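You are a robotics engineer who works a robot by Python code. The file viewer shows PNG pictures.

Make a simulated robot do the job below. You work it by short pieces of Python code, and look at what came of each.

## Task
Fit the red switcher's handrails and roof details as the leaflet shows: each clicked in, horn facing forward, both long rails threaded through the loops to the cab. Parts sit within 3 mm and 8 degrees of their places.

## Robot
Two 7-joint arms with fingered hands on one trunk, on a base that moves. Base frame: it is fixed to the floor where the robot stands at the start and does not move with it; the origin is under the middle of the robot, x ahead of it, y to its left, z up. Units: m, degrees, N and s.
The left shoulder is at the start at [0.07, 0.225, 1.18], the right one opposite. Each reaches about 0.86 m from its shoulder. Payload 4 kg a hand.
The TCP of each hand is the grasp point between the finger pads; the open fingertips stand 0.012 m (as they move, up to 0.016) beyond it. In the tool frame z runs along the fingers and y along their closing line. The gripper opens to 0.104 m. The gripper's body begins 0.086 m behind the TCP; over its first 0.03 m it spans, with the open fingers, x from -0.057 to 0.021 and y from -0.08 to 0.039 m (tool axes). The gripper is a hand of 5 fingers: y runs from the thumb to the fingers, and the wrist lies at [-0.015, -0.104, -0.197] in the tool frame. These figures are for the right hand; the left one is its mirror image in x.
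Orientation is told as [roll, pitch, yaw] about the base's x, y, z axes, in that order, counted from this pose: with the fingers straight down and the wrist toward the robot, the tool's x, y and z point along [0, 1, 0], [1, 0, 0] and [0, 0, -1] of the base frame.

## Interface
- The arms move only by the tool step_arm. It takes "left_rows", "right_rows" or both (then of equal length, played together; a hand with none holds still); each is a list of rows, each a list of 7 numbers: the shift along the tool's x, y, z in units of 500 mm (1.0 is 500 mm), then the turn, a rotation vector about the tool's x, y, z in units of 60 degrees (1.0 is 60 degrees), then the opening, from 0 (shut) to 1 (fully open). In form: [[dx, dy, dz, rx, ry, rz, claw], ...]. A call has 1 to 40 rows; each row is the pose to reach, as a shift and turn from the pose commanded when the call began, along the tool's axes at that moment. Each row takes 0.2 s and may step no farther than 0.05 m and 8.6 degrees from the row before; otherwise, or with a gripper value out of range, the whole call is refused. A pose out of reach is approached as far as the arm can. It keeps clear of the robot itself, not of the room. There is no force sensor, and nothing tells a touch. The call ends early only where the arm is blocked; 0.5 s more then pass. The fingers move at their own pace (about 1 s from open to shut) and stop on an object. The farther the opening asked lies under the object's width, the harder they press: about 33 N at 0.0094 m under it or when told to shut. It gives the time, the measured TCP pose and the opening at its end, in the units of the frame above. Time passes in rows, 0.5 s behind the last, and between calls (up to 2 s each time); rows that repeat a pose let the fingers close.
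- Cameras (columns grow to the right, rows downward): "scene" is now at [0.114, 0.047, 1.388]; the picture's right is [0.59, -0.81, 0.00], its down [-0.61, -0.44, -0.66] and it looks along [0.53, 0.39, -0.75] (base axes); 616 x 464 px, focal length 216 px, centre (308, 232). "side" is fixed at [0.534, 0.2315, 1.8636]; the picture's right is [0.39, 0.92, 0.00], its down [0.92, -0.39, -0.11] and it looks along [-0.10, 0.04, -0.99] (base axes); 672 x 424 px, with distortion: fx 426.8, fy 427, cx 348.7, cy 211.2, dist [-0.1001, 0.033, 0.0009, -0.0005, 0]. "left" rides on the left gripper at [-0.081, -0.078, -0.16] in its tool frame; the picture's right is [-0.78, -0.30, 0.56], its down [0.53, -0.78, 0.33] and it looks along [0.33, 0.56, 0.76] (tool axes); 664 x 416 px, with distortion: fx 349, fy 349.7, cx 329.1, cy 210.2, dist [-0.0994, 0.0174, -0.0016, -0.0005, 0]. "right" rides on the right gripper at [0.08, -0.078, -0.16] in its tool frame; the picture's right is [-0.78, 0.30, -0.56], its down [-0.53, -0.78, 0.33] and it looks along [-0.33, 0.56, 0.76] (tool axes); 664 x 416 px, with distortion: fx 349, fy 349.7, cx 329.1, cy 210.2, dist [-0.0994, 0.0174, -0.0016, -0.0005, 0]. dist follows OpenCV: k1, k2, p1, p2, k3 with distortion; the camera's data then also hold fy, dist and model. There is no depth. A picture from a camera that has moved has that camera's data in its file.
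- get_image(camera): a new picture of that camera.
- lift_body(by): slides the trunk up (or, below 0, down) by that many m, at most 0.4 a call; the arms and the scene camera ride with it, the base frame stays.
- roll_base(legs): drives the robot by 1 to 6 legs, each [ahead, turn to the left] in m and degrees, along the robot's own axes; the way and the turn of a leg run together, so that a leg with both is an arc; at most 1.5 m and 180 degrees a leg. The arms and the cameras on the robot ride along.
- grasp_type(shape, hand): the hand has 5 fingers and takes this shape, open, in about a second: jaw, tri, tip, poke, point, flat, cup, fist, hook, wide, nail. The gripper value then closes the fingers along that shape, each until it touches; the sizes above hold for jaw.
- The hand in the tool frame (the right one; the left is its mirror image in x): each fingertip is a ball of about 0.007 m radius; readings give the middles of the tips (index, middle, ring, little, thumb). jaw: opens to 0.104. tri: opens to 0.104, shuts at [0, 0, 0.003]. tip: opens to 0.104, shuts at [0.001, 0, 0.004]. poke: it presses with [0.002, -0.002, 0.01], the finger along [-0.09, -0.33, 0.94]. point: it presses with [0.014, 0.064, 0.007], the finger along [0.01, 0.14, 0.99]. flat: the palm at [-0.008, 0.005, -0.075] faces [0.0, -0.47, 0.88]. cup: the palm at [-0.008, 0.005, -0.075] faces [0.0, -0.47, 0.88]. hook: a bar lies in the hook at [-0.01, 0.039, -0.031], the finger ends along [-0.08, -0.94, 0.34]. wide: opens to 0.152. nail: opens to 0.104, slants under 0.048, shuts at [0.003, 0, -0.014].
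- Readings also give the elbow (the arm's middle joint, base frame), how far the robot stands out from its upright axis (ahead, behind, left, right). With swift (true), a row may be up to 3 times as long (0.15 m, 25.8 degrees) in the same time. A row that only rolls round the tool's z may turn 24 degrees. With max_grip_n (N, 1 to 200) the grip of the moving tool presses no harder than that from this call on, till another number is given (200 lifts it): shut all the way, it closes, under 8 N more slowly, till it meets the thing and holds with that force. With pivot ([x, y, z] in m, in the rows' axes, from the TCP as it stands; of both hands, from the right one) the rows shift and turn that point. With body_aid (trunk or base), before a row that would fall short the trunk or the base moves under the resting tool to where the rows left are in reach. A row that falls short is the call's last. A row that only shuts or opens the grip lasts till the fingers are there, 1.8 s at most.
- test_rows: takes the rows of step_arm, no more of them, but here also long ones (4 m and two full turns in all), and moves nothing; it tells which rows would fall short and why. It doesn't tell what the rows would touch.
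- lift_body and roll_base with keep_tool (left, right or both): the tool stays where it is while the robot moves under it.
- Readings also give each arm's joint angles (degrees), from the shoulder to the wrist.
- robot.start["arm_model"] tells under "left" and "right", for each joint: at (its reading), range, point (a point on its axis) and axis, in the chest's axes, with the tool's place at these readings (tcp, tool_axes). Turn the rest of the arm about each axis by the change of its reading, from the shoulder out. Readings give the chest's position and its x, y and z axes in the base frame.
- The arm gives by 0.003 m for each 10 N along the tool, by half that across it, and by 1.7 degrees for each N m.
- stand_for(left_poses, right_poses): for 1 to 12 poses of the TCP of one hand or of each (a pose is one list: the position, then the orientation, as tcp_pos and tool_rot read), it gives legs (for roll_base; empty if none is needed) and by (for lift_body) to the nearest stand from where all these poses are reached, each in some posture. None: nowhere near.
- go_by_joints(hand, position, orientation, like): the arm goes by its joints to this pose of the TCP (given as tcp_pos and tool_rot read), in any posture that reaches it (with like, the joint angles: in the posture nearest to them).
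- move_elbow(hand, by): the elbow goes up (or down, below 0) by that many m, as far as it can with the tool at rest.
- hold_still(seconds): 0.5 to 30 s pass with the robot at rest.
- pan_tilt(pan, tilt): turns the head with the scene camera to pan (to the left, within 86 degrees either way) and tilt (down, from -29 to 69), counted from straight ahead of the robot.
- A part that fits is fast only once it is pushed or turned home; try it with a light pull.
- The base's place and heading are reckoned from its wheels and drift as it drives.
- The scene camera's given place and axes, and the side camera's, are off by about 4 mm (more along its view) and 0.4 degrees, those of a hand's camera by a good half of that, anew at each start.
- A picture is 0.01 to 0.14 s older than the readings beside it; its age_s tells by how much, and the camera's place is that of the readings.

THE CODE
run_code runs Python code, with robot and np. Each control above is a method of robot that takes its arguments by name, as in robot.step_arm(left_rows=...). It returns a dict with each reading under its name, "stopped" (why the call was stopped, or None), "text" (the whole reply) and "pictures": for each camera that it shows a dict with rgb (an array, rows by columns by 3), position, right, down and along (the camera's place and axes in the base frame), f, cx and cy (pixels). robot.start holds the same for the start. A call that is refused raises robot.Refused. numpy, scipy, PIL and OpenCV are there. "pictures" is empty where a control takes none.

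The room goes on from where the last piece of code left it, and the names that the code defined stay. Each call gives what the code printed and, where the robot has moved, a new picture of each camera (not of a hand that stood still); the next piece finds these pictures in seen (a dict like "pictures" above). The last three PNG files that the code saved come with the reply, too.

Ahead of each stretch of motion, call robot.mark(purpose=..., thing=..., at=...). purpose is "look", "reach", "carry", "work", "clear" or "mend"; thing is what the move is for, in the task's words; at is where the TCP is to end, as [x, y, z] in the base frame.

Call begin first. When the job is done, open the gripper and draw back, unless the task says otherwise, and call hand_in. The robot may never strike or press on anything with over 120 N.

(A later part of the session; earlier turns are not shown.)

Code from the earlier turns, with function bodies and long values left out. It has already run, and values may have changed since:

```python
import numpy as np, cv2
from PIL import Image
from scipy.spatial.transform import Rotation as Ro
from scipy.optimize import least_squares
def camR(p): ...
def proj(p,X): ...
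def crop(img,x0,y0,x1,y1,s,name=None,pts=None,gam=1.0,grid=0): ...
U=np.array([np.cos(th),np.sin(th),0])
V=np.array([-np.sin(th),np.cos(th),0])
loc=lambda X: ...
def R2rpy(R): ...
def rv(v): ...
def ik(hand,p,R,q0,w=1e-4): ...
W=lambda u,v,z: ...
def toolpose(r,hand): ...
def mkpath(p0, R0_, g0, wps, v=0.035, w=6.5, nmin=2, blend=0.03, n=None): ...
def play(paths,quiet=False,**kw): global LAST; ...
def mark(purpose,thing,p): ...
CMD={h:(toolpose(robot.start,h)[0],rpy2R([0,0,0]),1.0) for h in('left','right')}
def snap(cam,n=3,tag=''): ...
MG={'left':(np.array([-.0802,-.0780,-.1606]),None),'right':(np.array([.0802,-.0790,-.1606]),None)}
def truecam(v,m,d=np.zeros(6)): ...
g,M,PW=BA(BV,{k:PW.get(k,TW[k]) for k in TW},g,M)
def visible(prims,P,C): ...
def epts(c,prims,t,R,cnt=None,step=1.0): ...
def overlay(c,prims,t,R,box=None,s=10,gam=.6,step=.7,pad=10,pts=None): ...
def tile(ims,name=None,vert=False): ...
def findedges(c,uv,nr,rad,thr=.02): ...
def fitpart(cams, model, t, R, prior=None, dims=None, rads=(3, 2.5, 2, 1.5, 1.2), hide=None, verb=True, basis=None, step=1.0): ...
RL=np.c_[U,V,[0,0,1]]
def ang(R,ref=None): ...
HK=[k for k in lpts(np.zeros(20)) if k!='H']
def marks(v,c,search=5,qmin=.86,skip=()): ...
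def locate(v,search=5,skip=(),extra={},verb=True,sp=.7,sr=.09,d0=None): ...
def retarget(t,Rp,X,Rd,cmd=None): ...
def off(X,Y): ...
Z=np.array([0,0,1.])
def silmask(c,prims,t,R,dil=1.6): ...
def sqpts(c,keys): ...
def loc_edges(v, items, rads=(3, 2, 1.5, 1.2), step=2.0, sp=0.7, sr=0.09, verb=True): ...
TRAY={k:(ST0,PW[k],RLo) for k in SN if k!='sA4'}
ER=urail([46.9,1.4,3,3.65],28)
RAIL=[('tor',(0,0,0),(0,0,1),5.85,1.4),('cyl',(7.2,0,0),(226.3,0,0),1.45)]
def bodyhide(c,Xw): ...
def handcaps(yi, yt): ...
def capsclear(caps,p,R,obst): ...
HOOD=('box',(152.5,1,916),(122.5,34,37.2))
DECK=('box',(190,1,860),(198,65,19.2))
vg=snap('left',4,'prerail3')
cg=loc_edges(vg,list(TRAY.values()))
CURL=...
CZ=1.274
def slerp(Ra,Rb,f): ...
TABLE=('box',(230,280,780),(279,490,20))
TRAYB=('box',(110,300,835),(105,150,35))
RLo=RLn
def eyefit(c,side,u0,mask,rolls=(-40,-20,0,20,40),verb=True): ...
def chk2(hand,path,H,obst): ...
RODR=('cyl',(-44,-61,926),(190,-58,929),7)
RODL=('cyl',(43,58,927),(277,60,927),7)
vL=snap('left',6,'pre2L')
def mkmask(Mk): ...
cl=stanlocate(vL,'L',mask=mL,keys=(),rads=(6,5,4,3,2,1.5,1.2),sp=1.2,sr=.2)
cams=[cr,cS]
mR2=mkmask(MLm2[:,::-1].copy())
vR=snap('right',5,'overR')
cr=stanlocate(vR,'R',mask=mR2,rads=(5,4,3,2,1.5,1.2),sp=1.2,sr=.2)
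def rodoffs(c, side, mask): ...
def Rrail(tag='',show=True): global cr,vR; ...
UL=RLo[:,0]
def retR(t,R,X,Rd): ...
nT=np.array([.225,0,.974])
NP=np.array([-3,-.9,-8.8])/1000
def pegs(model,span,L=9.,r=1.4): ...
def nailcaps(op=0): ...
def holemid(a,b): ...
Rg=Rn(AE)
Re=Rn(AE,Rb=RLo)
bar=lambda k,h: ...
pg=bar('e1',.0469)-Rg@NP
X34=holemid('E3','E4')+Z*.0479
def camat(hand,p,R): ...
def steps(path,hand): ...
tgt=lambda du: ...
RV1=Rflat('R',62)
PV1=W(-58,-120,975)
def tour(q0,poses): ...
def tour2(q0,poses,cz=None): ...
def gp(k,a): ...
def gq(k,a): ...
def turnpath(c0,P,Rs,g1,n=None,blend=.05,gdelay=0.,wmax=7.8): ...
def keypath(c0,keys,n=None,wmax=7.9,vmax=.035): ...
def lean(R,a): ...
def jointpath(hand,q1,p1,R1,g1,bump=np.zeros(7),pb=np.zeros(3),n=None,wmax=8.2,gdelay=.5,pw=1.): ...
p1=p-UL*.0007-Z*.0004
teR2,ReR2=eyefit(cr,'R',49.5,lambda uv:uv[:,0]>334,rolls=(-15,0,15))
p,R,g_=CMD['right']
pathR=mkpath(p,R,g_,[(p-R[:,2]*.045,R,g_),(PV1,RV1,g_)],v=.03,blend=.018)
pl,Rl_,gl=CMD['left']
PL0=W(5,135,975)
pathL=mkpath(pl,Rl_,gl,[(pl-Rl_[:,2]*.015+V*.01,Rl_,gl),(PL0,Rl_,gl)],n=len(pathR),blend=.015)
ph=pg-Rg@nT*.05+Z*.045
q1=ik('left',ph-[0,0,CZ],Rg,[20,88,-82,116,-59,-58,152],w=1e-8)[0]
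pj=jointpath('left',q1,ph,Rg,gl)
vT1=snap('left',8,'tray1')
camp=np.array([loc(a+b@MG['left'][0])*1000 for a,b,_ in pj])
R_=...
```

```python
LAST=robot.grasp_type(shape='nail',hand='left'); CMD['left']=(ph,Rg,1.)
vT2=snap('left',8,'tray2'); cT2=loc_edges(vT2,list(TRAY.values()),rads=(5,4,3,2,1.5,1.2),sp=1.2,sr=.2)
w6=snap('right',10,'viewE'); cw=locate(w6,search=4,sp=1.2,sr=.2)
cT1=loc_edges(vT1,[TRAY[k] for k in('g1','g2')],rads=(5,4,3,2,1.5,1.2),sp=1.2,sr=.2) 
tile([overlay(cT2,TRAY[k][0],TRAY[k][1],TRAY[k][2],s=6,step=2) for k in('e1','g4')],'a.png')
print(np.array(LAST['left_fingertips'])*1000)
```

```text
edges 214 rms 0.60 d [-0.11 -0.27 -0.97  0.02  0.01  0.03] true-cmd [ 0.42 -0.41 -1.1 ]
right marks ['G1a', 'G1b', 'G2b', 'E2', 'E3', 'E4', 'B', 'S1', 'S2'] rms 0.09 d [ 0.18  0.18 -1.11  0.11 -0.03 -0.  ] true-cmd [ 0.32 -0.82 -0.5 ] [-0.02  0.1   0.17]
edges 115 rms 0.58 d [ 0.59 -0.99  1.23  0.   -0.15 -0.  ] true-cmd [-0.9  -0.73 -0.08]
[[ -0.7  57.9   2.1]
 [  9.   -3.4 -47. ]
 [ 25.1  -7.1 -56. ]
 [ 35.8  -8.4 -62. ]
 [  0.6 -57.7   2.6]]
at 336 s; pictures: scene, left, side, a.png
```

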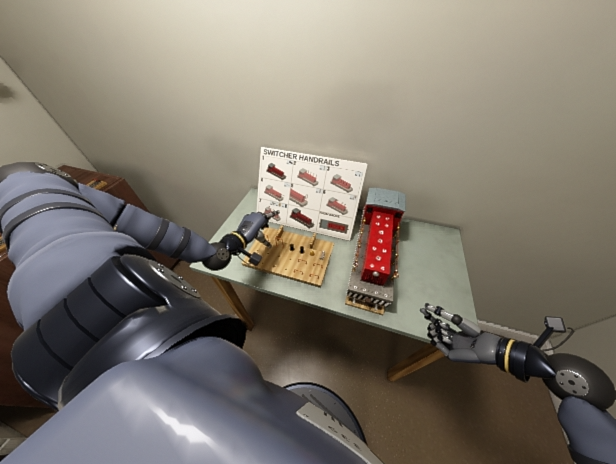

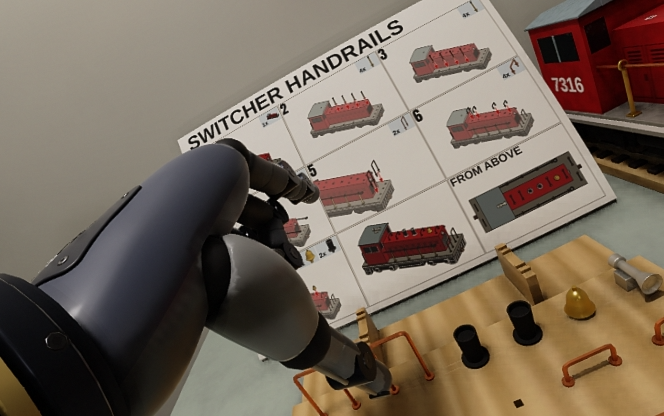

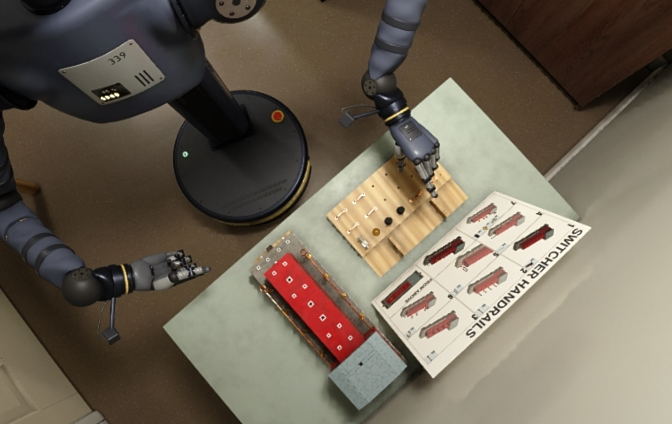

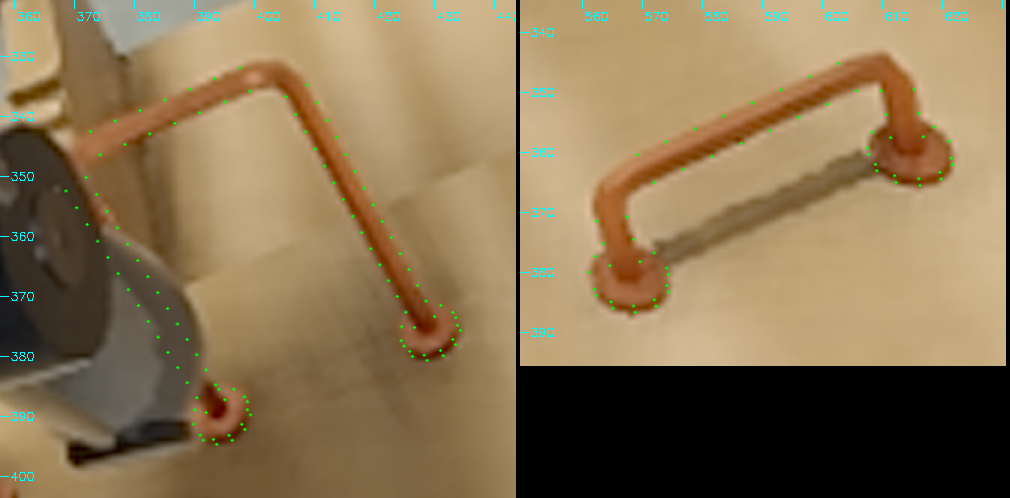

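```python
def npoly(op):
    return np.array([(0,270),(30,280),(150,170),(215,137),(245,137),(300,170),(322,205),(336,235),(336+op*.3,262),(343+op*.3,268),(343+op*.5,292),(356+op*.4,312+op),(354+op*.4,333+op),(318,345+op),(300,372),(280,381),(262,376),(203,337),(175,390),(158,416),(0,416)],np.int32)
NM0=mkmask(cv2.fillPoly(np.zeros((416,664),np.uint8),[npoly(0)],1)>0); NM1=mkmask(cv2.fillPoly(np.zeros((416,664),np.uint8),[npoly(10)],1)>0)
def tray_loc(v,mask,items=None,rads=(4,3,2,1.5,1.2),step=1.5,sp=1.,sr=.15):
    h=v['cam']; d=np.zeros(6); items=list(TRAY.values()) if items is None else items
    for rad in rads:
        c=truecam(v,M[h],d)
        if 'lg' in v: c['lg']=v['lg']
        XX=[];NN=[];QQ=[];WW=[]
        for prims,t,R in items:
            Xc=camR(c)@(t-c['position'])
            if Xc[2]<.05 or np.hypot(*Xc[:2])/Xc[2]>1.3: continue
            P,T,I,used,C=epts(c,prims,t,R,step=step); Xw=t+P@R.T/1000; uv=proj(c,Xw); vis=visible(prims,P,C)&~mask(uv)
            tg=proj(c,Xw+T@R.T*1e-4)-uv; tg/=np.linalg.norm(tg,axis=1)[:,None]; nr=np.c_[-tg[:,1],tg[:,0]]
            of,w=findedges(c,uv,nr,rad); k=w*vis>0; XX.append(Xw[k]);NN.append(nr[k]);QQ.append(uv[k]+nr[k]*of[k,None]);WW.append(w[k])
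        v['lg']=c['lg']; XX,NN,QQ,WW=[np.concatenate(a) for a in(XX,NN,QQ,WW)]
        def f(d):
            r=((proj(truecam(v,M[h],d),XX)-QQ)*NN).sum(1)*np.sqrt(WW)/.5; return np.r_[np.sign(r)*np.sqrt(2*np.log1p(r*r/2))*.5,d/np.array([sp]*3+[sr]*3)]
        s=least_squares(f,d,max_nfev=10); d=s.x
    v['d']=d; v['c']=c=truecam(v,M[h],d); print('edges',len(XX),'rms %.2f'%(2*np.sqrt((s.fun[:-6]**2).mean())),'d',d.round(2),'true-cmd',off(c['tp'],v['cmd'][h][0])); return c
def npre(key,h):
    global vg,cg
    vg=snap('left',6,'pre'+key); cg=tray_loc(vg,NM1); X=bar(key,h); ft=np.array(LAST['left_fingertips'])
    print('bar in tool',(cg['tR'].T@(X-cg['tp'])*1000).round(2),'tips',(ft[[0,4]]*1000).round(1).tolist())
    tile([overlay(cg,*TRAY[key],box=(280,215,410,360),s=5.5,step=2,pts=proj(cg,[cg['tp']+cg['tR']@x for x in(NP,ft[0],ft[4])]))],'a.png')
    return X-(cg['tp']+cg['tR']@NP)
path=mkpath(ph,Rg,1.,[(pg-Rg@nT*.03,Rg,.135),(pg,Rg,.135)],v=.016,blend=.02); path=[(a,b,.135) for a,b,_ in path]; print(len(path))
r=play({'left':path}); e=npre('e1',.0469)
```

```text
8
left t 337.7 uvz [128.5 347.9 861.1] err [ 0.5  0.5 -0. ] [-0.07 -0.   -0.01] w 0.016 q [12, 78, -70, 102, -63, -51, 155]
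edges 162 rms 0.54 d [ 0.21 -0.24 -0.35  0.04  0.01  0.11] true-cmd [ 0.54  0.3  -1.06]
bar in tool [-3.54 -0.67 -9.87] tips [[-2.6, 12.3, -15.1], [-1.8, -16.1, -16.0]]
at 338 s; pictures: scene, left, side, a.png
```

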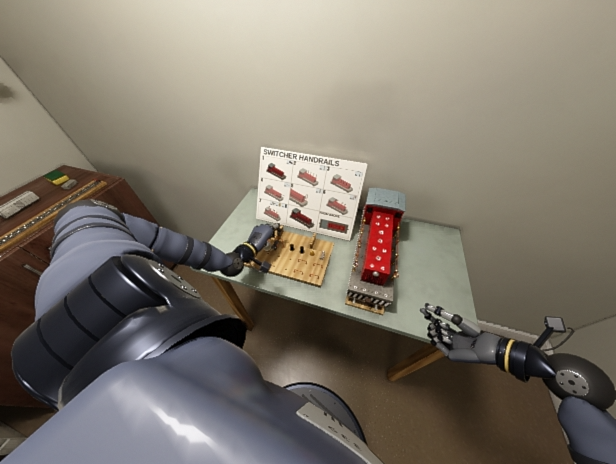

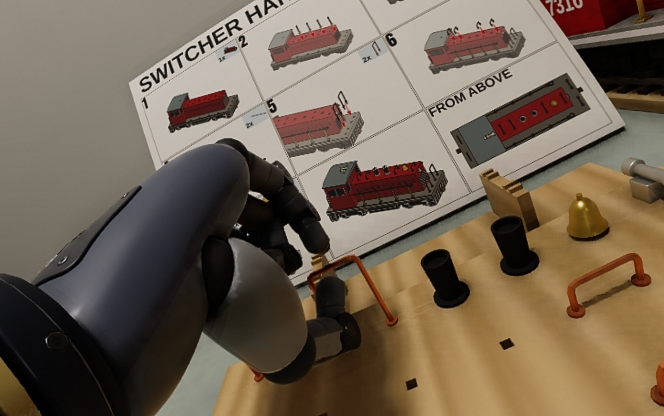

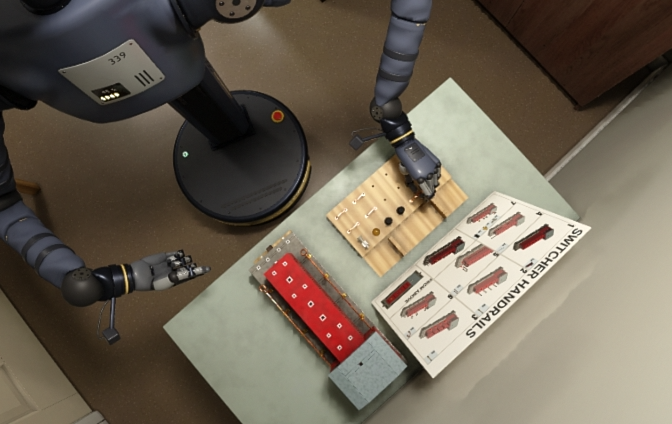

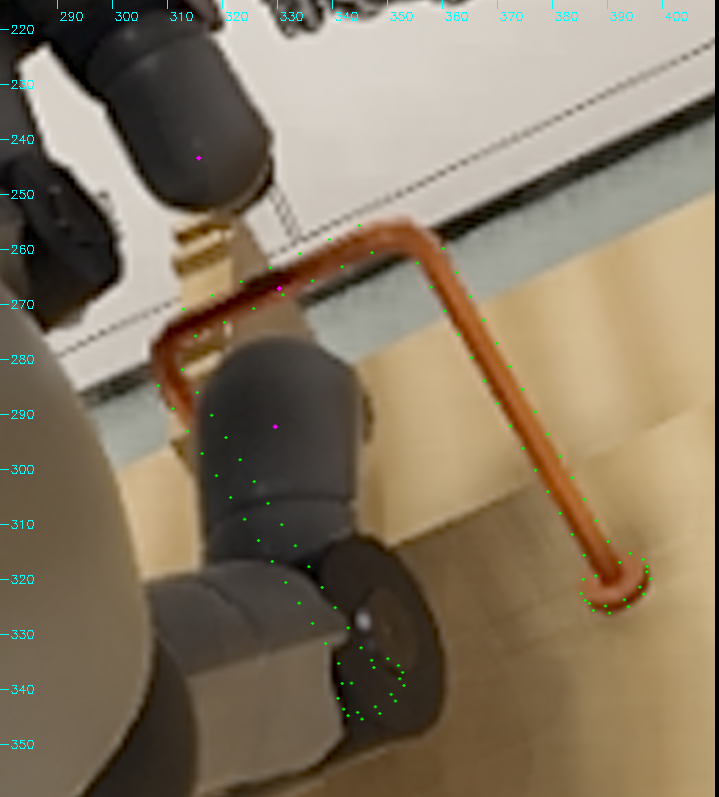

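```python
p,R,_=CMD['left']; p1=p+e*.6
r=play({'left':[(p1,R,.135),(p1,R,0.),(p1,R,0.)]},max_grip_n=5,quiet=True); ft=np.array(LAST['left_fingertips'])*1000; print(ft[[0,4]].round(1).tolist())
E1T=TRAY.pop('e1')
def upfit(model,t,R,cams,masks,hb,sa=1.2,rads=(3,2.5,2,1.5,1.2),pri2=None,dims=None,verb=True):
    ct=cams[0]; A=ct['tp']+ct['tR']@NP
    def pri(t,R):
        b=R.T@(A-t)*1000; return np.r_[b[0]/sa,(b[2]-hb*1000)/sa,b[1]/3,[] if pri2 is None else pri2(t,R)]
    t,R,dm=fitpart(cams,model,t,R,prior=pri,hide=lambda ic,c,X,uv,P,I:masks[ic](c,X,uv),rads=rads,step=.8,dims=dims,verb=verb)
    Rt_=ct['tR'].T@R; print('angles',ang(R,RLo).round(1),'bar in tool',(ct['tR'].T@(t+R@[0,0,hb]-ct['tp'])*1000).round(1),'bar dir',Rt_[:,1].round(3),'lean %.1f'%np.degrees(np.arcsin(Rt_[1,2])))
    return t,R
mLn=lambda c,X,uv:NM0(uv)
v=snap('left',5,'shutE1'); c=tray_loc(v,NM0); t,R=upfit(ER,E1T[1],E1T[2],[c],[mLn],.0469); print(off(t,E1T[1]))
tile([overlay(c,ER,t,R,box=(280,215,410,360),s=5.5,step=2)],'a.png')
```

```text
[[-3.9, 3.6, -13.5], [-3.0, -9.1, -15.1]]
edges 95 rms 0.56 d [ 0.51 -1.26 -0.2   0.02 -0.03  0.05] true-cmd [ 0.3  -0.58 -0.17]
fit n [163] rms 0.66 moved [ 0.52  0.42 -0.31  0.7  -1.82 -0.86] sd [0.31 0.19 0.28 0.14 0.27 0.28] []
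angles [ 0.1 -1.9 -1.3] bar in tool [-2.1 -2.1 -9. ] bar dir [ 0.976  0.016 -0.216] lean 36.1
[ 0.63  0.23 -0.31]
at 339 s; pictures: scene, left, side, a.png
```

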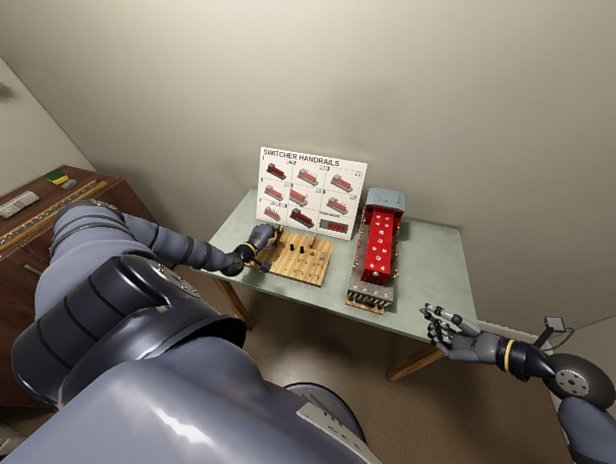

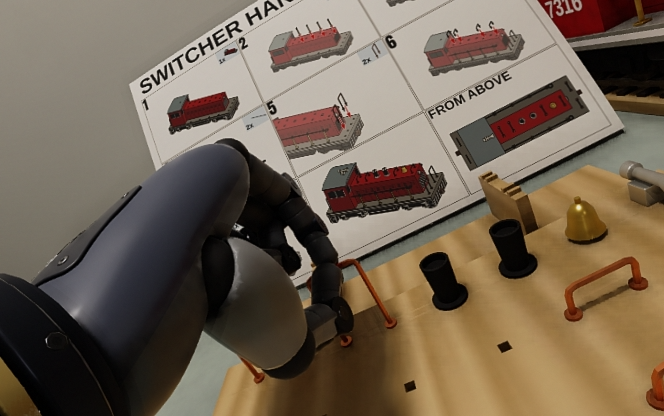

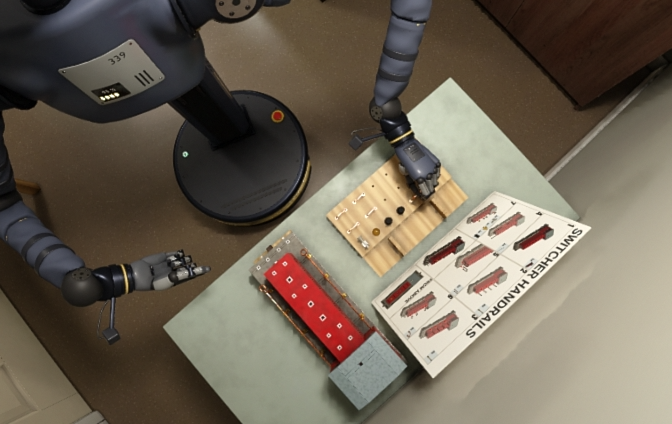

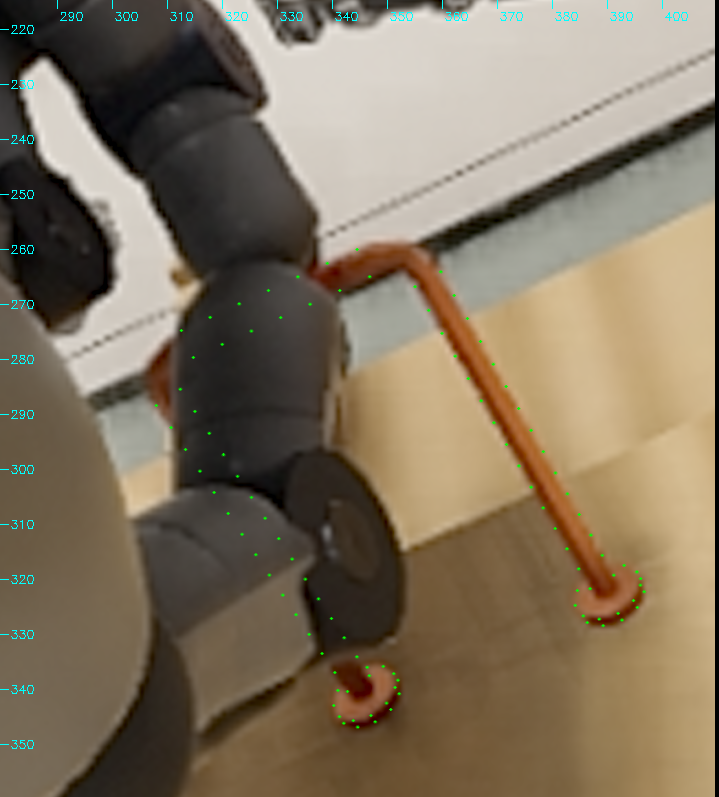

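```python
p,R,_=CMD['left']; mark('carry','first end rail',X34-Re@NP)
r=play({'left':[(p+Z*z/1000,R,0.) for z in(1.5,4,8,14,22,30)]})
v=snap('left',6,'liftE1'); c=tray_loc(v,NM0); ERP=pegs(ER,28,9.)
t,R=upfit(ER,t+Z*.03,R_ if 0 else RL@rv([0,-2,0]),[c],[mLn],.0469,rads=(5,4,3,2,1.5,1.2)); print((np.array(LAST['left_fingertips'])[[0,4]]*1000).round(1).tolist())
tile([overlay(c,ER,t,R,box=(280,215,410,360),s=5.5,step=2),overlay(c,ERP,t,R,box=(335,305,410,365),s=12,step=1.5)],'a.png')
```

```text
left t 341.1 uvz [127.8 347.5 891.8] err [0.1 0.3 0. ] [-0.07 -0.    0.09] w 0.0001 q [13, 82, -69, 107, -59, -51, 152]
edges 167 rms 0.52 d [ 0.45 -0.46 -0.83  0.02 -0.03  0.05] true-cmd [ 0.19 -0.51 -0.83]
fit n [159] rms 0.59 moved [-0.67  1.24 -0.63  1.08  0.99  0.6 ] sd [0.31 0.2  0.29 0.14 0.29 0.28] []
angles [ 1.3 -1.4  0.2] bar in tool [-1.8 -1.9 -8.8] bar dir [ 0.968  0.009 -0.25 ] lean 36.6
[[-4.9, 4.1, -13.9], [-1.2, -8.3, -14.9]]
at 341 s; pictures: scene, left, side, a.png
```

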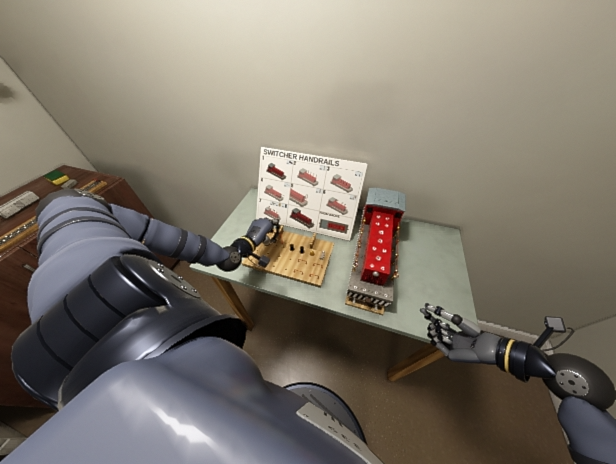

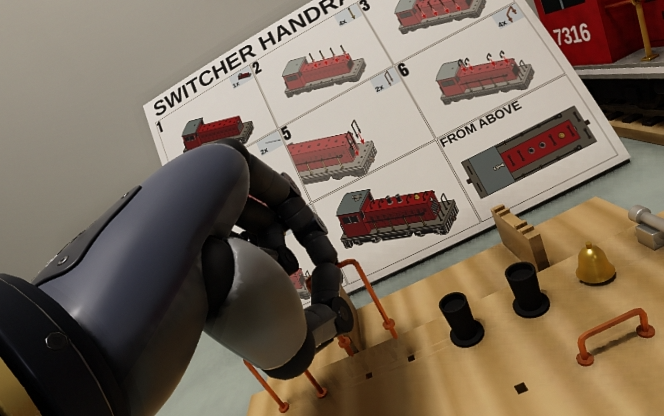

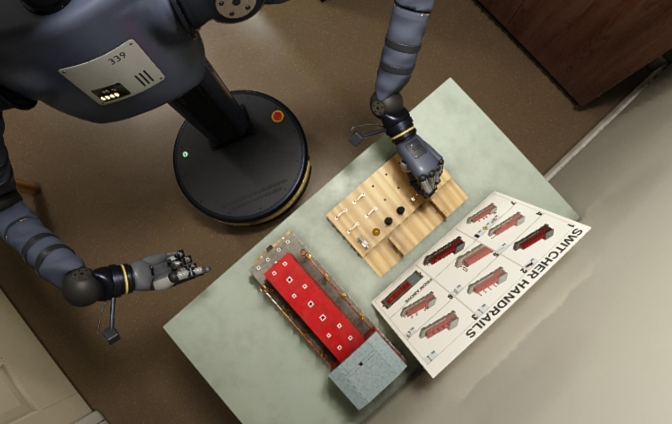

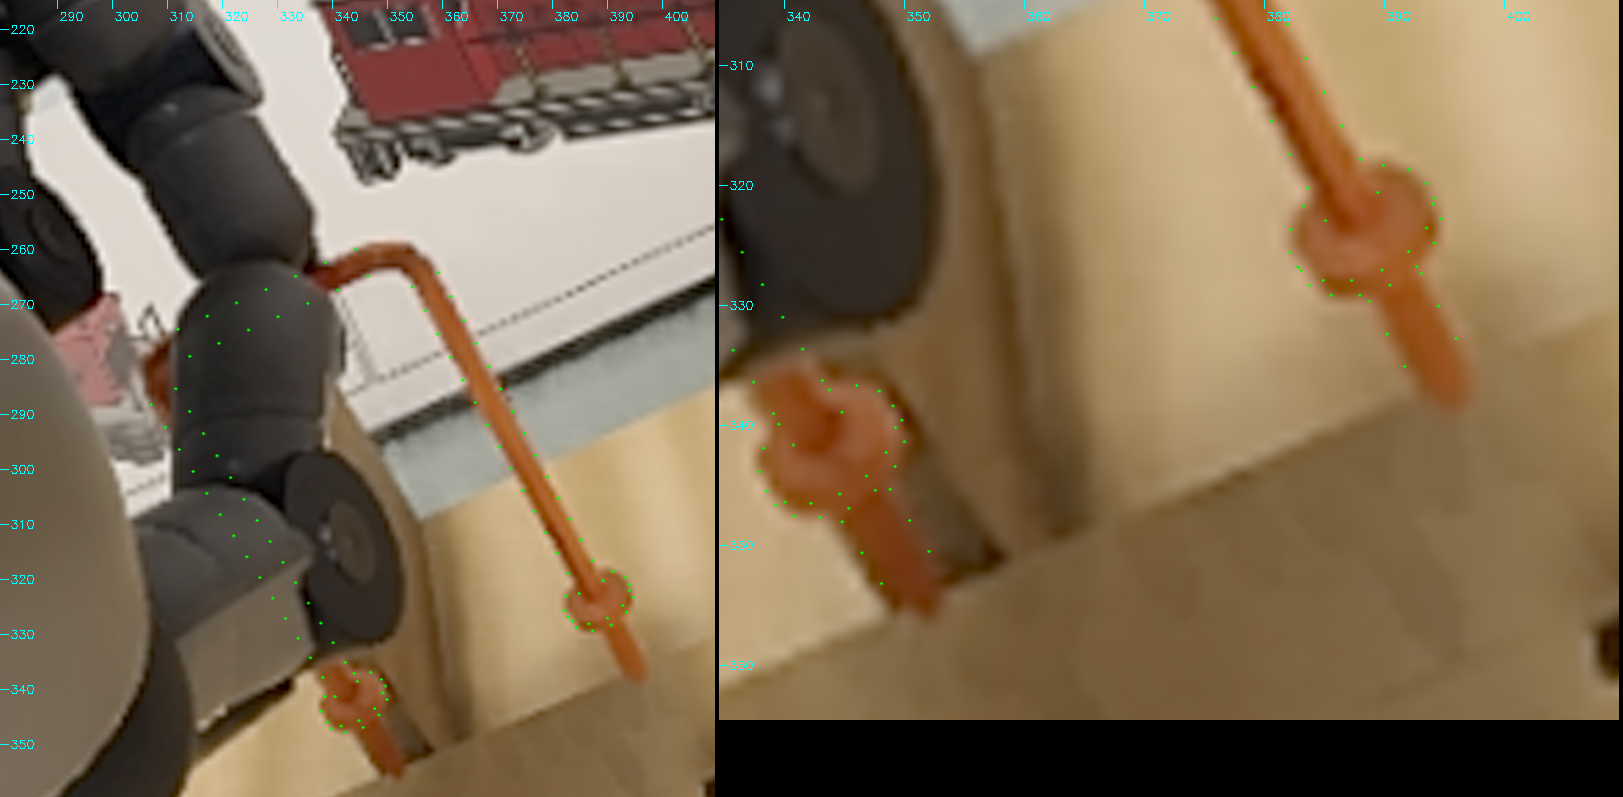

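```python
ERP=pegs(ER,28,10.); NP=np.array([-2,-1.9,-8.9])/1000
M34=holemid('E3','E4'); Xh=M34+Z*.017; tg=retarget(t,R,Xh,RLo); p,Rc,_=CMD['left']
path=mkpath(p,Rc,0,[(p+Z*.04-V*.01,Rc,0),(W(15,170,965),slerp(Rc,tg[1],.6),0),(tg[0]+Z*.018-U*.008+V*.05,tg[1],0),(tg[0]+Z*.015-U*.002,tg[1],0),tg],v=.036,blend=[.03,.08,.03,.012])
print(len(path),steps(path,'left')); ok=chk2('left',path,nailcaps(0),[HOOD,DECK,TABLE,RODL,RODR])
Pt=Rc.T@(t-p); Rrel=Rc.T@R
print([(loc(a+b@(Pt+Rrel@[0,0,-.011]))*1000).round().astype(int).tolist() for a,b,_ in path])
```

```text
17 (np.float64(34.23970796266106), np.float64(0.1970938326037832))
left 17 q min [ 13.  25. -74. 108. -58. -90.  90.] max [ 24.  86. -67. 137. -43. -51. 152.] end [ 23.  25. -74. 118. -45. -88.  92.] elbow [0.2  0.35 0.99] lowest elbow 0.99
  min clear [10. 54. 90. 33. 19.]
   every row is in reach
[[122, 347, 844], [122, 344, 856], [118, 334, 875], [102, 309, 885], [83, 281, 890], [64, 252, 896], [46, 224, 902], [29, 194, 906], [16, 162, 908], [7, 129, 909], [2, 95, 908], [-1, 61, 906], [-3, 27, 904], [-2, -4, 902], [1, -27, 900], [3, -32, 890], [4, -32, 885]]
at 341 s; pictures: scene, side
```

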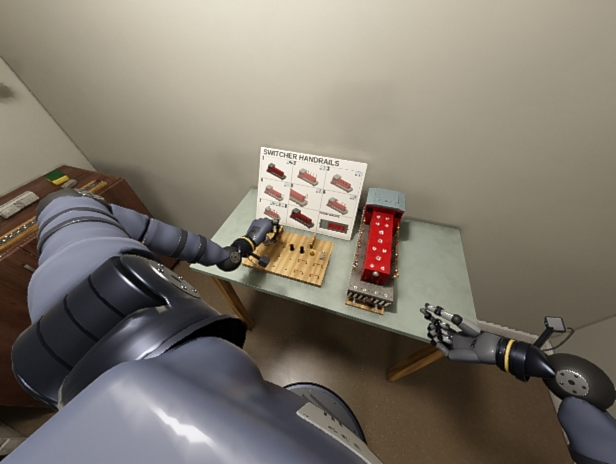

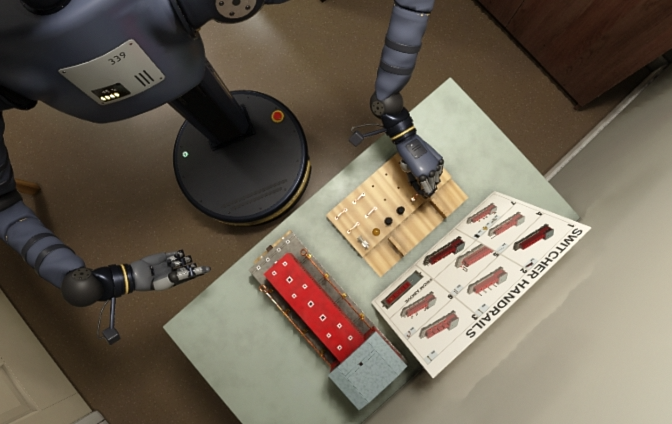

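```python
r=play({'left':path})
def handmask(ct,op=0):
    caps=nailcaps(op)+[(np.array([10,0,-70.]),np.array([15,-104,-197.]),45)]
    def m(c,X,uv):
        Xt=(X-ct['tp'])@ct['tR']*1000; C=ct['tR'].T@(c['position']-ct['tp'])*1000; ts=np.linspace(0,.5,120); Q=(Xt[:,None]+ts[None,:,None]*(C-Xt)[:,None]).reshape(-1,3); dm=np.full(len(Q),1e9)
        for A,B,r_ in caps:
            d=B-A; s=np.clip((Q-A)@d/max(d@d,1e-9),0,1); dm=np.minimum(dm,np.linalg.norm(Q-A-s[:,None]*d,axis=1)-r_)
        return (dm.reshape(len(X),-1).min(1)<1.5)|bodyhide(c,X)
    return m
def partskip(c,model,t,R,keys):
    ex=silmask(c,model,t,R,1.5); o=[]
    for k in keys:
        q=np.round(sqpts(c,[k])).astype(int)
        if q.min()<0 or q[:,0].max()>663 or q[:,1].max()>415: continue
        if ex[q[:,1].min():q[:,1].max()+1,q[:,0].min():q[:,0].max()+1].any(): o.append(k)
    return o
def both(model,t,R,hb,holes,tag='',rads=(3,2.5,2,1.5,1.2),lm=None,right=True,n=5,sa=1.2,pri2=None,show=True,search=4,tip=-.011,span=None):
    global vL,vR,cl,cr,cams
    lm=NM0 if lm is None else lm
    vL=snap('left',n,tag); c=truecam(vL,M['left'])
    hid=[k for k in HK if lm(sqpts(c,[k])).any()]; ps=partskip(c,model,t,R,HK)
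    cl=locate(vL,search=search,skip=hid+ps,sp=1.,sr=.15); cams=[cl]; masks=[lambda c,X,uv:lm(uv)|bodyhide(c,X)]
    if right:
        vR=snap('right',n+2,tag); c=truecam(vR,M['right'],w6['d']); hm=handmask(cl)
        sk=[k for k in HK if hm(c,PW[k][None]+Z*.001,None)[0]]+partskip(c,model,t,R,HK)
        cr=locate(vR,search=2,skip=sk,d0=w6['d'],verb=True,sp=1.2,sr=.2) if np.abs(np.array(vR['position'])-w6['position']).max()>.0015 or 0 else None
        if cr is None: cr=dict(w6['c']); cr['f32']=vR['f32']; cr.pop('lg',None); vR['c']=cr; chkm=marks(vR,cr,2,skip=sk); print('right marks off',{k:(o[0]-proj(cr,PW[k])[0]).round(2).tolist() for k,o in chkm.items()})
        cams.append(cr); masks.append(hm)
    t,R=upfit(model,t,R,cams,masks,hb,rads=rads,sa=sa,pri2=pri2)
    if len(holes)==2:
        s=np.linalg.norm(PW[holes[0]]-PW[holes[1]])/2
        for k,sg in zip(holes,(1,-1)): print('  peg tip -',k,off(t+R@[0,sg*s,tip],PW[k]))
    if show:
        ims=[]
        for c in cams:
            q=proj(c,[t+R@[0,a*.018,b] for a in(-1,1) for b in(hb*.5,tip-.004)]+[PW[k] for k in holes]); lo=q.min(0)-10; hi=q.max(0)+10; s=min(900/(hi[0]-lo[0]),800/(hi[1]-lo[1]),12)
            ims.append(overlay(c,model,t,R,box=np.r_[lo,hi],s=s,step=1.8,pts=sqpts(c,holes)))
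        tile(ims,'a.png')
    return t,R
t,R=both(ERP,Xh,RLo,.0469,('E3','E4'),'hovE34',rads=(4,3,2.5,2,1.5,1.2))
```

```text
left t 344.9 uvz [  9.6 -31.7 938. ] err [-0.7  0.6  0.2] [ 0.08 -0.11  0.16] w 0.0001 q [24, 25, -74, 118, -45, -89, 93]
left marks ['G4b', 'E1', 'E2'] rms 0.02 d [-0.33 -1.04 -0.14 -0.   -0.03 -0.02] true-cmd [-0.96 -0.26  0.1 ] [ 0.06 -0.16  0.18]
right marks off {'G1b': [-0.06, 0.16], 'E1': [0.05, 0.01], 'B': [-0.02, 0.1], 'S1': [0.05, 0.06], 'S2': [0.06, 0.03]}
fit n [178, 240] rms 0.63 moved [-0.9   0.47  1.11  1.01 -0.34  0.71] sd [0.03 0.03 0.05 0.08 0.09 0.11] []
angles [ 0.8 -0.7  0.7] bar in tool [-2.  -1.8 -9. ] bar dir [ 0.964  0.007 -0.265] lean 36.1
  peg tip - E3 [-0.76  0.89  7.32]
  peg tip - E4 [-0.41  0.9   6.91]
at 345 s; pictures: scene, left, side, a.png
```

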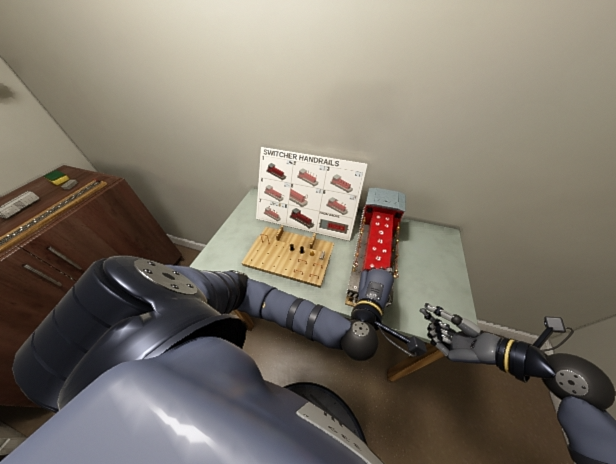

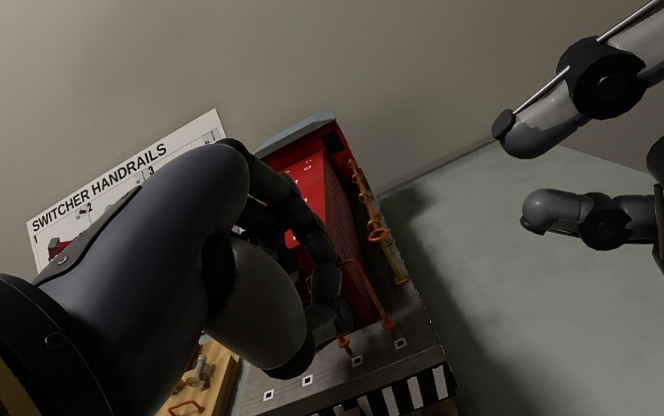

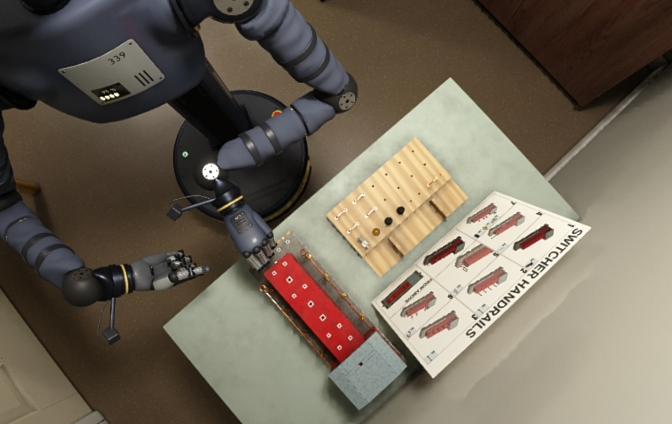

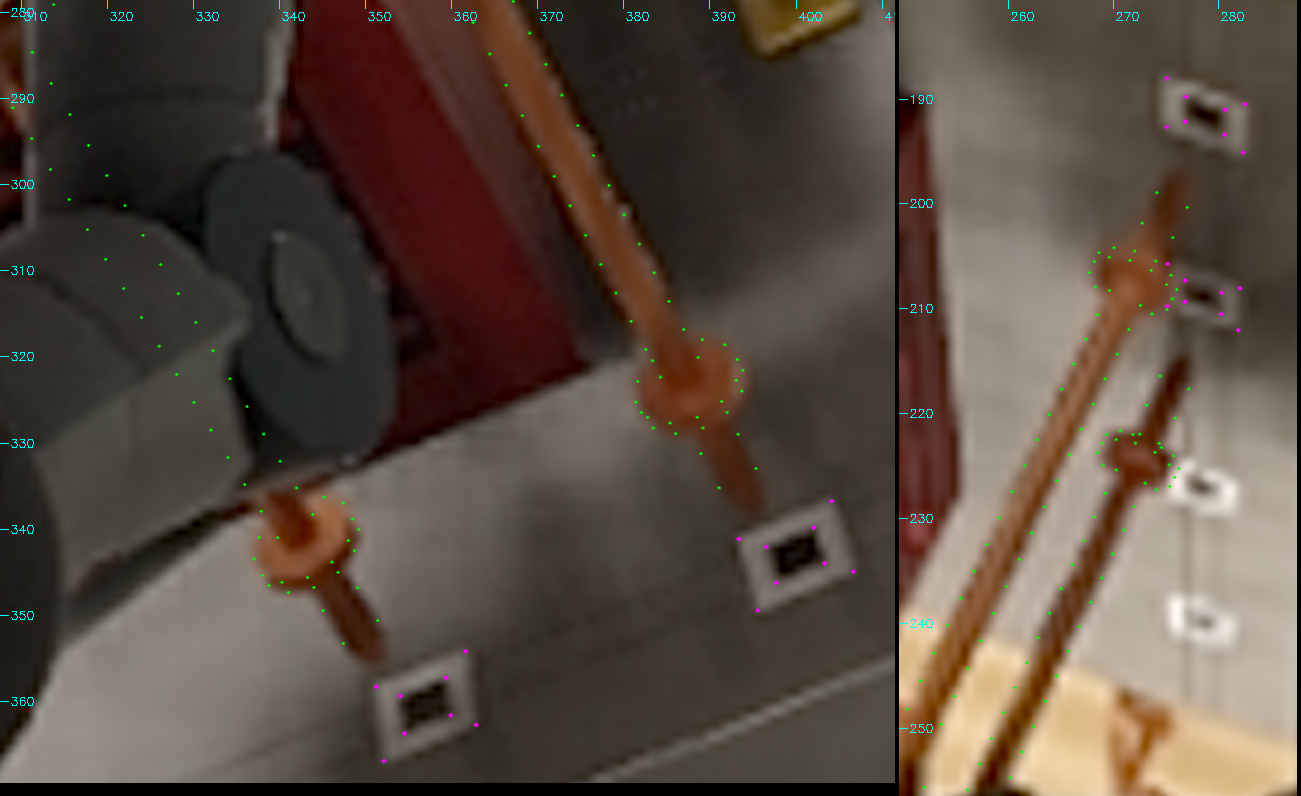

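```python
def ualign(t,R,Mid,h,tip=.011,Rd=None):
    Rd=RLo if Rd is None else Rd; X=Mid+Z*(tip+h); tg=retarget(t,R,X,Rd); dz=(CMD['left'][0]-tg[0])[2]
    path=mkpath(*CMD['left'],[(tg[0]+Z*max(0,min(dz*.5,.003)),tg[1],0.)],v=.007,w=3,nmin=1)+[tg]
    play({'left':path},quiet=True); return X
X=ualign(t,R,M34,.002); t,R=both(ERP,X,RLo,.0469,('E3','E4'),'alE34')
def capsoverlay(c,ct,caps,box,s=5):
    im=crop(c['f32'],*box,s,gam=.55,grid=10)
    for A,B,r_ in caps:
        for P in(A,B):
            X=ct['tp']+ct['tR']@P/1000; q=proj(c,X)[0]; rr=r_/1000*c['f']/(camR(c)[2]@(X-c['position']))
            cv2.circle(im,(int((q[0]-box[0]+.5)*s),int((q[1]-box[1]+.5)*s)),int(rr*s),(0,255,0),1,cv2.LINE_AA)
    return im
Image.fromarray(capsoverlay(cr,cl,nailcaps(0),(190,220,370,380),6)).save('b.png')
```

```text
left marks ['E1'] rms 0.00 d [ 0.06 -0.06 -0.02 -0.   -0.   -0.  ] true-cmd [-0.27 -0.3  -1.11] [ 0.22  0.07 -0.08]
right marks off {'G1b': [0.02, 0.23], 'G2b': [0.04, 0.2], 'G3a': [0.08, 0.07], 'E1': [0.05, 0.09], 'E2': [0.07, 0.21], 'B': [0.01, 0.13], 'S1': [0.12, 0.19], 'S2': [0.16, 0.11]}
fit n [174, 241] rms 0.65 moved [-0.04  0.03 -0.55  0.13  0.15 -0.17] sd [0.04 0.03 0.05 0.08 0.09 0.11] []
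angles [ 0.2  0.1 -0.2] bar in tool [-2.3 -2.  -9.9] bar dir [ 0.964  0.006 -0.266] lean 36.0
  peg tip - E3 [-0.01  0.07  1.49]
  peg tip - E4 [-0.09  0.07  1.41]
at 346 s; pictures: scene, left, side, a.png, b.png
```

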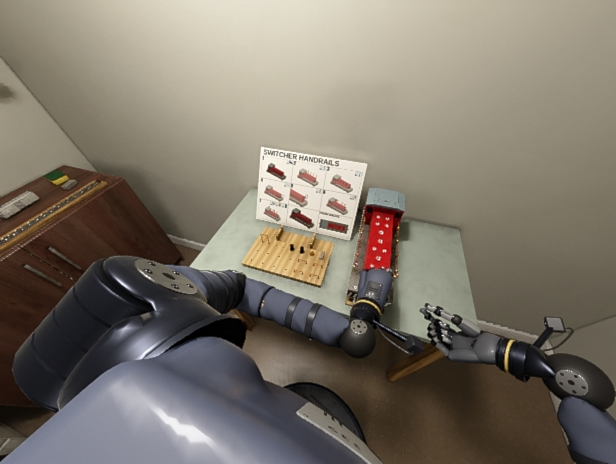

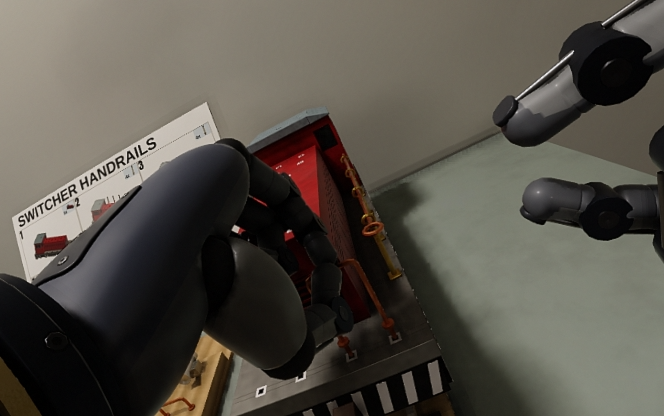

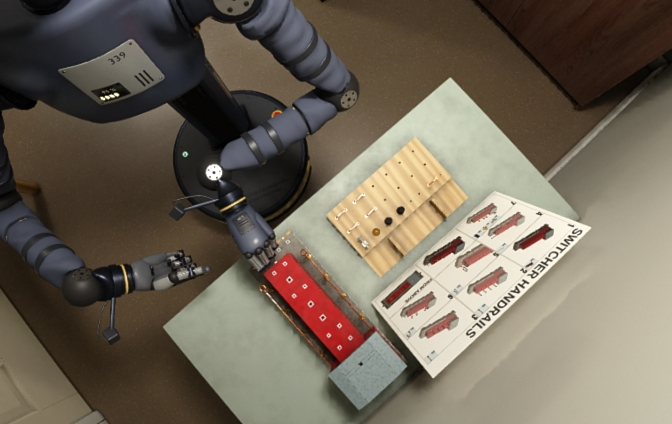

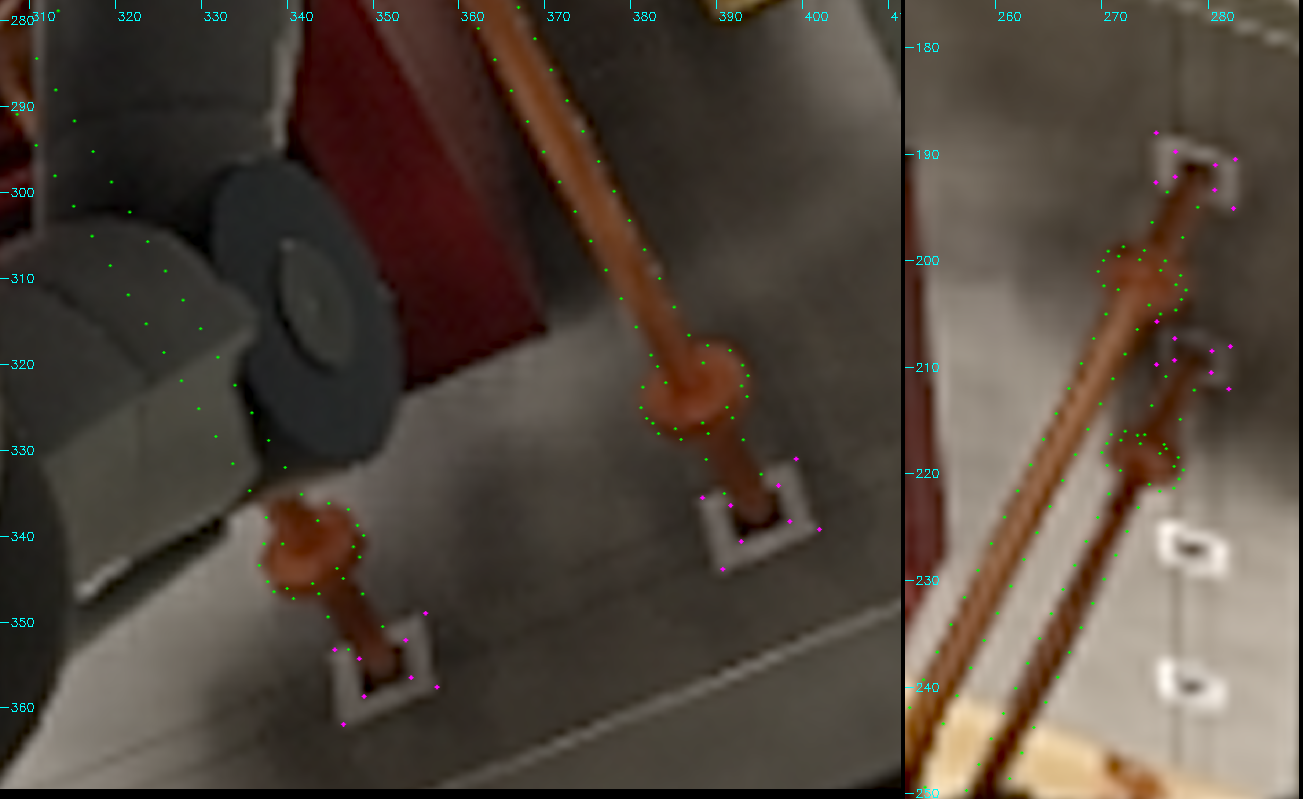

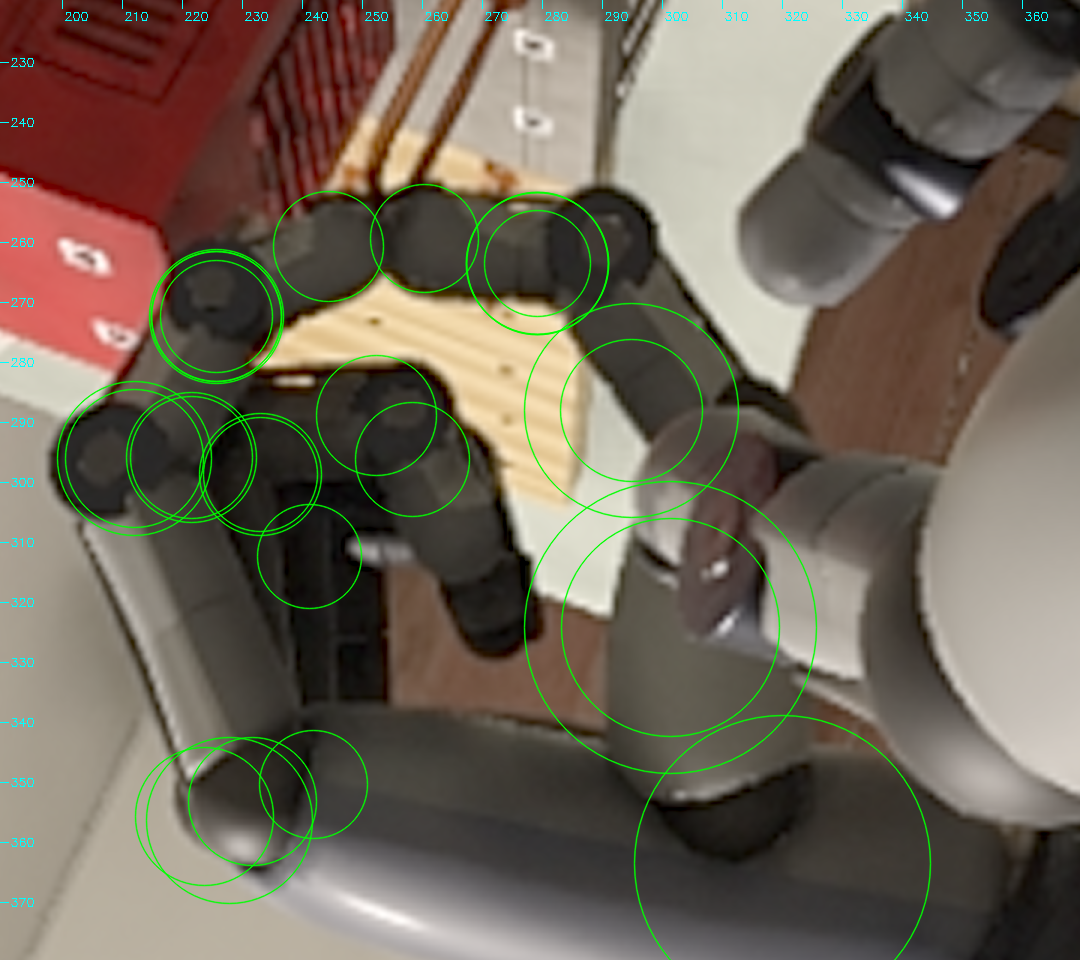

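```python
def uenter(t,R,Mid,depth=.003,tip=.011):
    p,Rc,_=CMD['left']; e=(Mid+Z*(tip-depth))-(t+R@[0,0,-tip]+Z*tip); e2=e*[.8,.8,1] if np.linalg.norm(e[:2])>.00025 else e*[0,0,1]
    play({'left':[(p+e2*[1,1,.15],Rc,0.),(p+e2*[1,1,.55],Rc,0.),(p+e2,Rc,0.)]},quiet=True); return t+e2
X=uenter(t,R,M34); t,R=both(ERP,X,RLo,.0469,('E3','E4'),'inE34')
```

```text
left marks ['E1'] rms 0.00 d [ 0.36 -0.21  0.05 -0.   -0.01 -0.01] true-cmd [-0.34 -1.01 -0.37] [ 0.18  0.11 -0.2 ]
right marks off {'G1b': [0.03, 0.39], 'E1': [0.05, 0.18], 'B': [0.09, 0.35], 'S1': [0.16, 0.23], 'S2': [0.31, 0.3]}
fit n [169, 245] rms 0.64 moved [ 0.2  -0.28  0.53  0.51  0.34 -0.17] sd [0.04 0.03 0.05 0.08 0.09 0.11] []
angles [ 0.6  0.2 -0.2] bar in tool [-2.2 -1.9 -9.6] bar dir [ 0.962  0.009 -0.274] lean 36.0
  peg tip - E3 [ 0.08 -0.18 -2.32]
  peg tip - E4 [-0.   -0.17 -2.61]
at 347 s; pictures: scene, left, side, a.png
```

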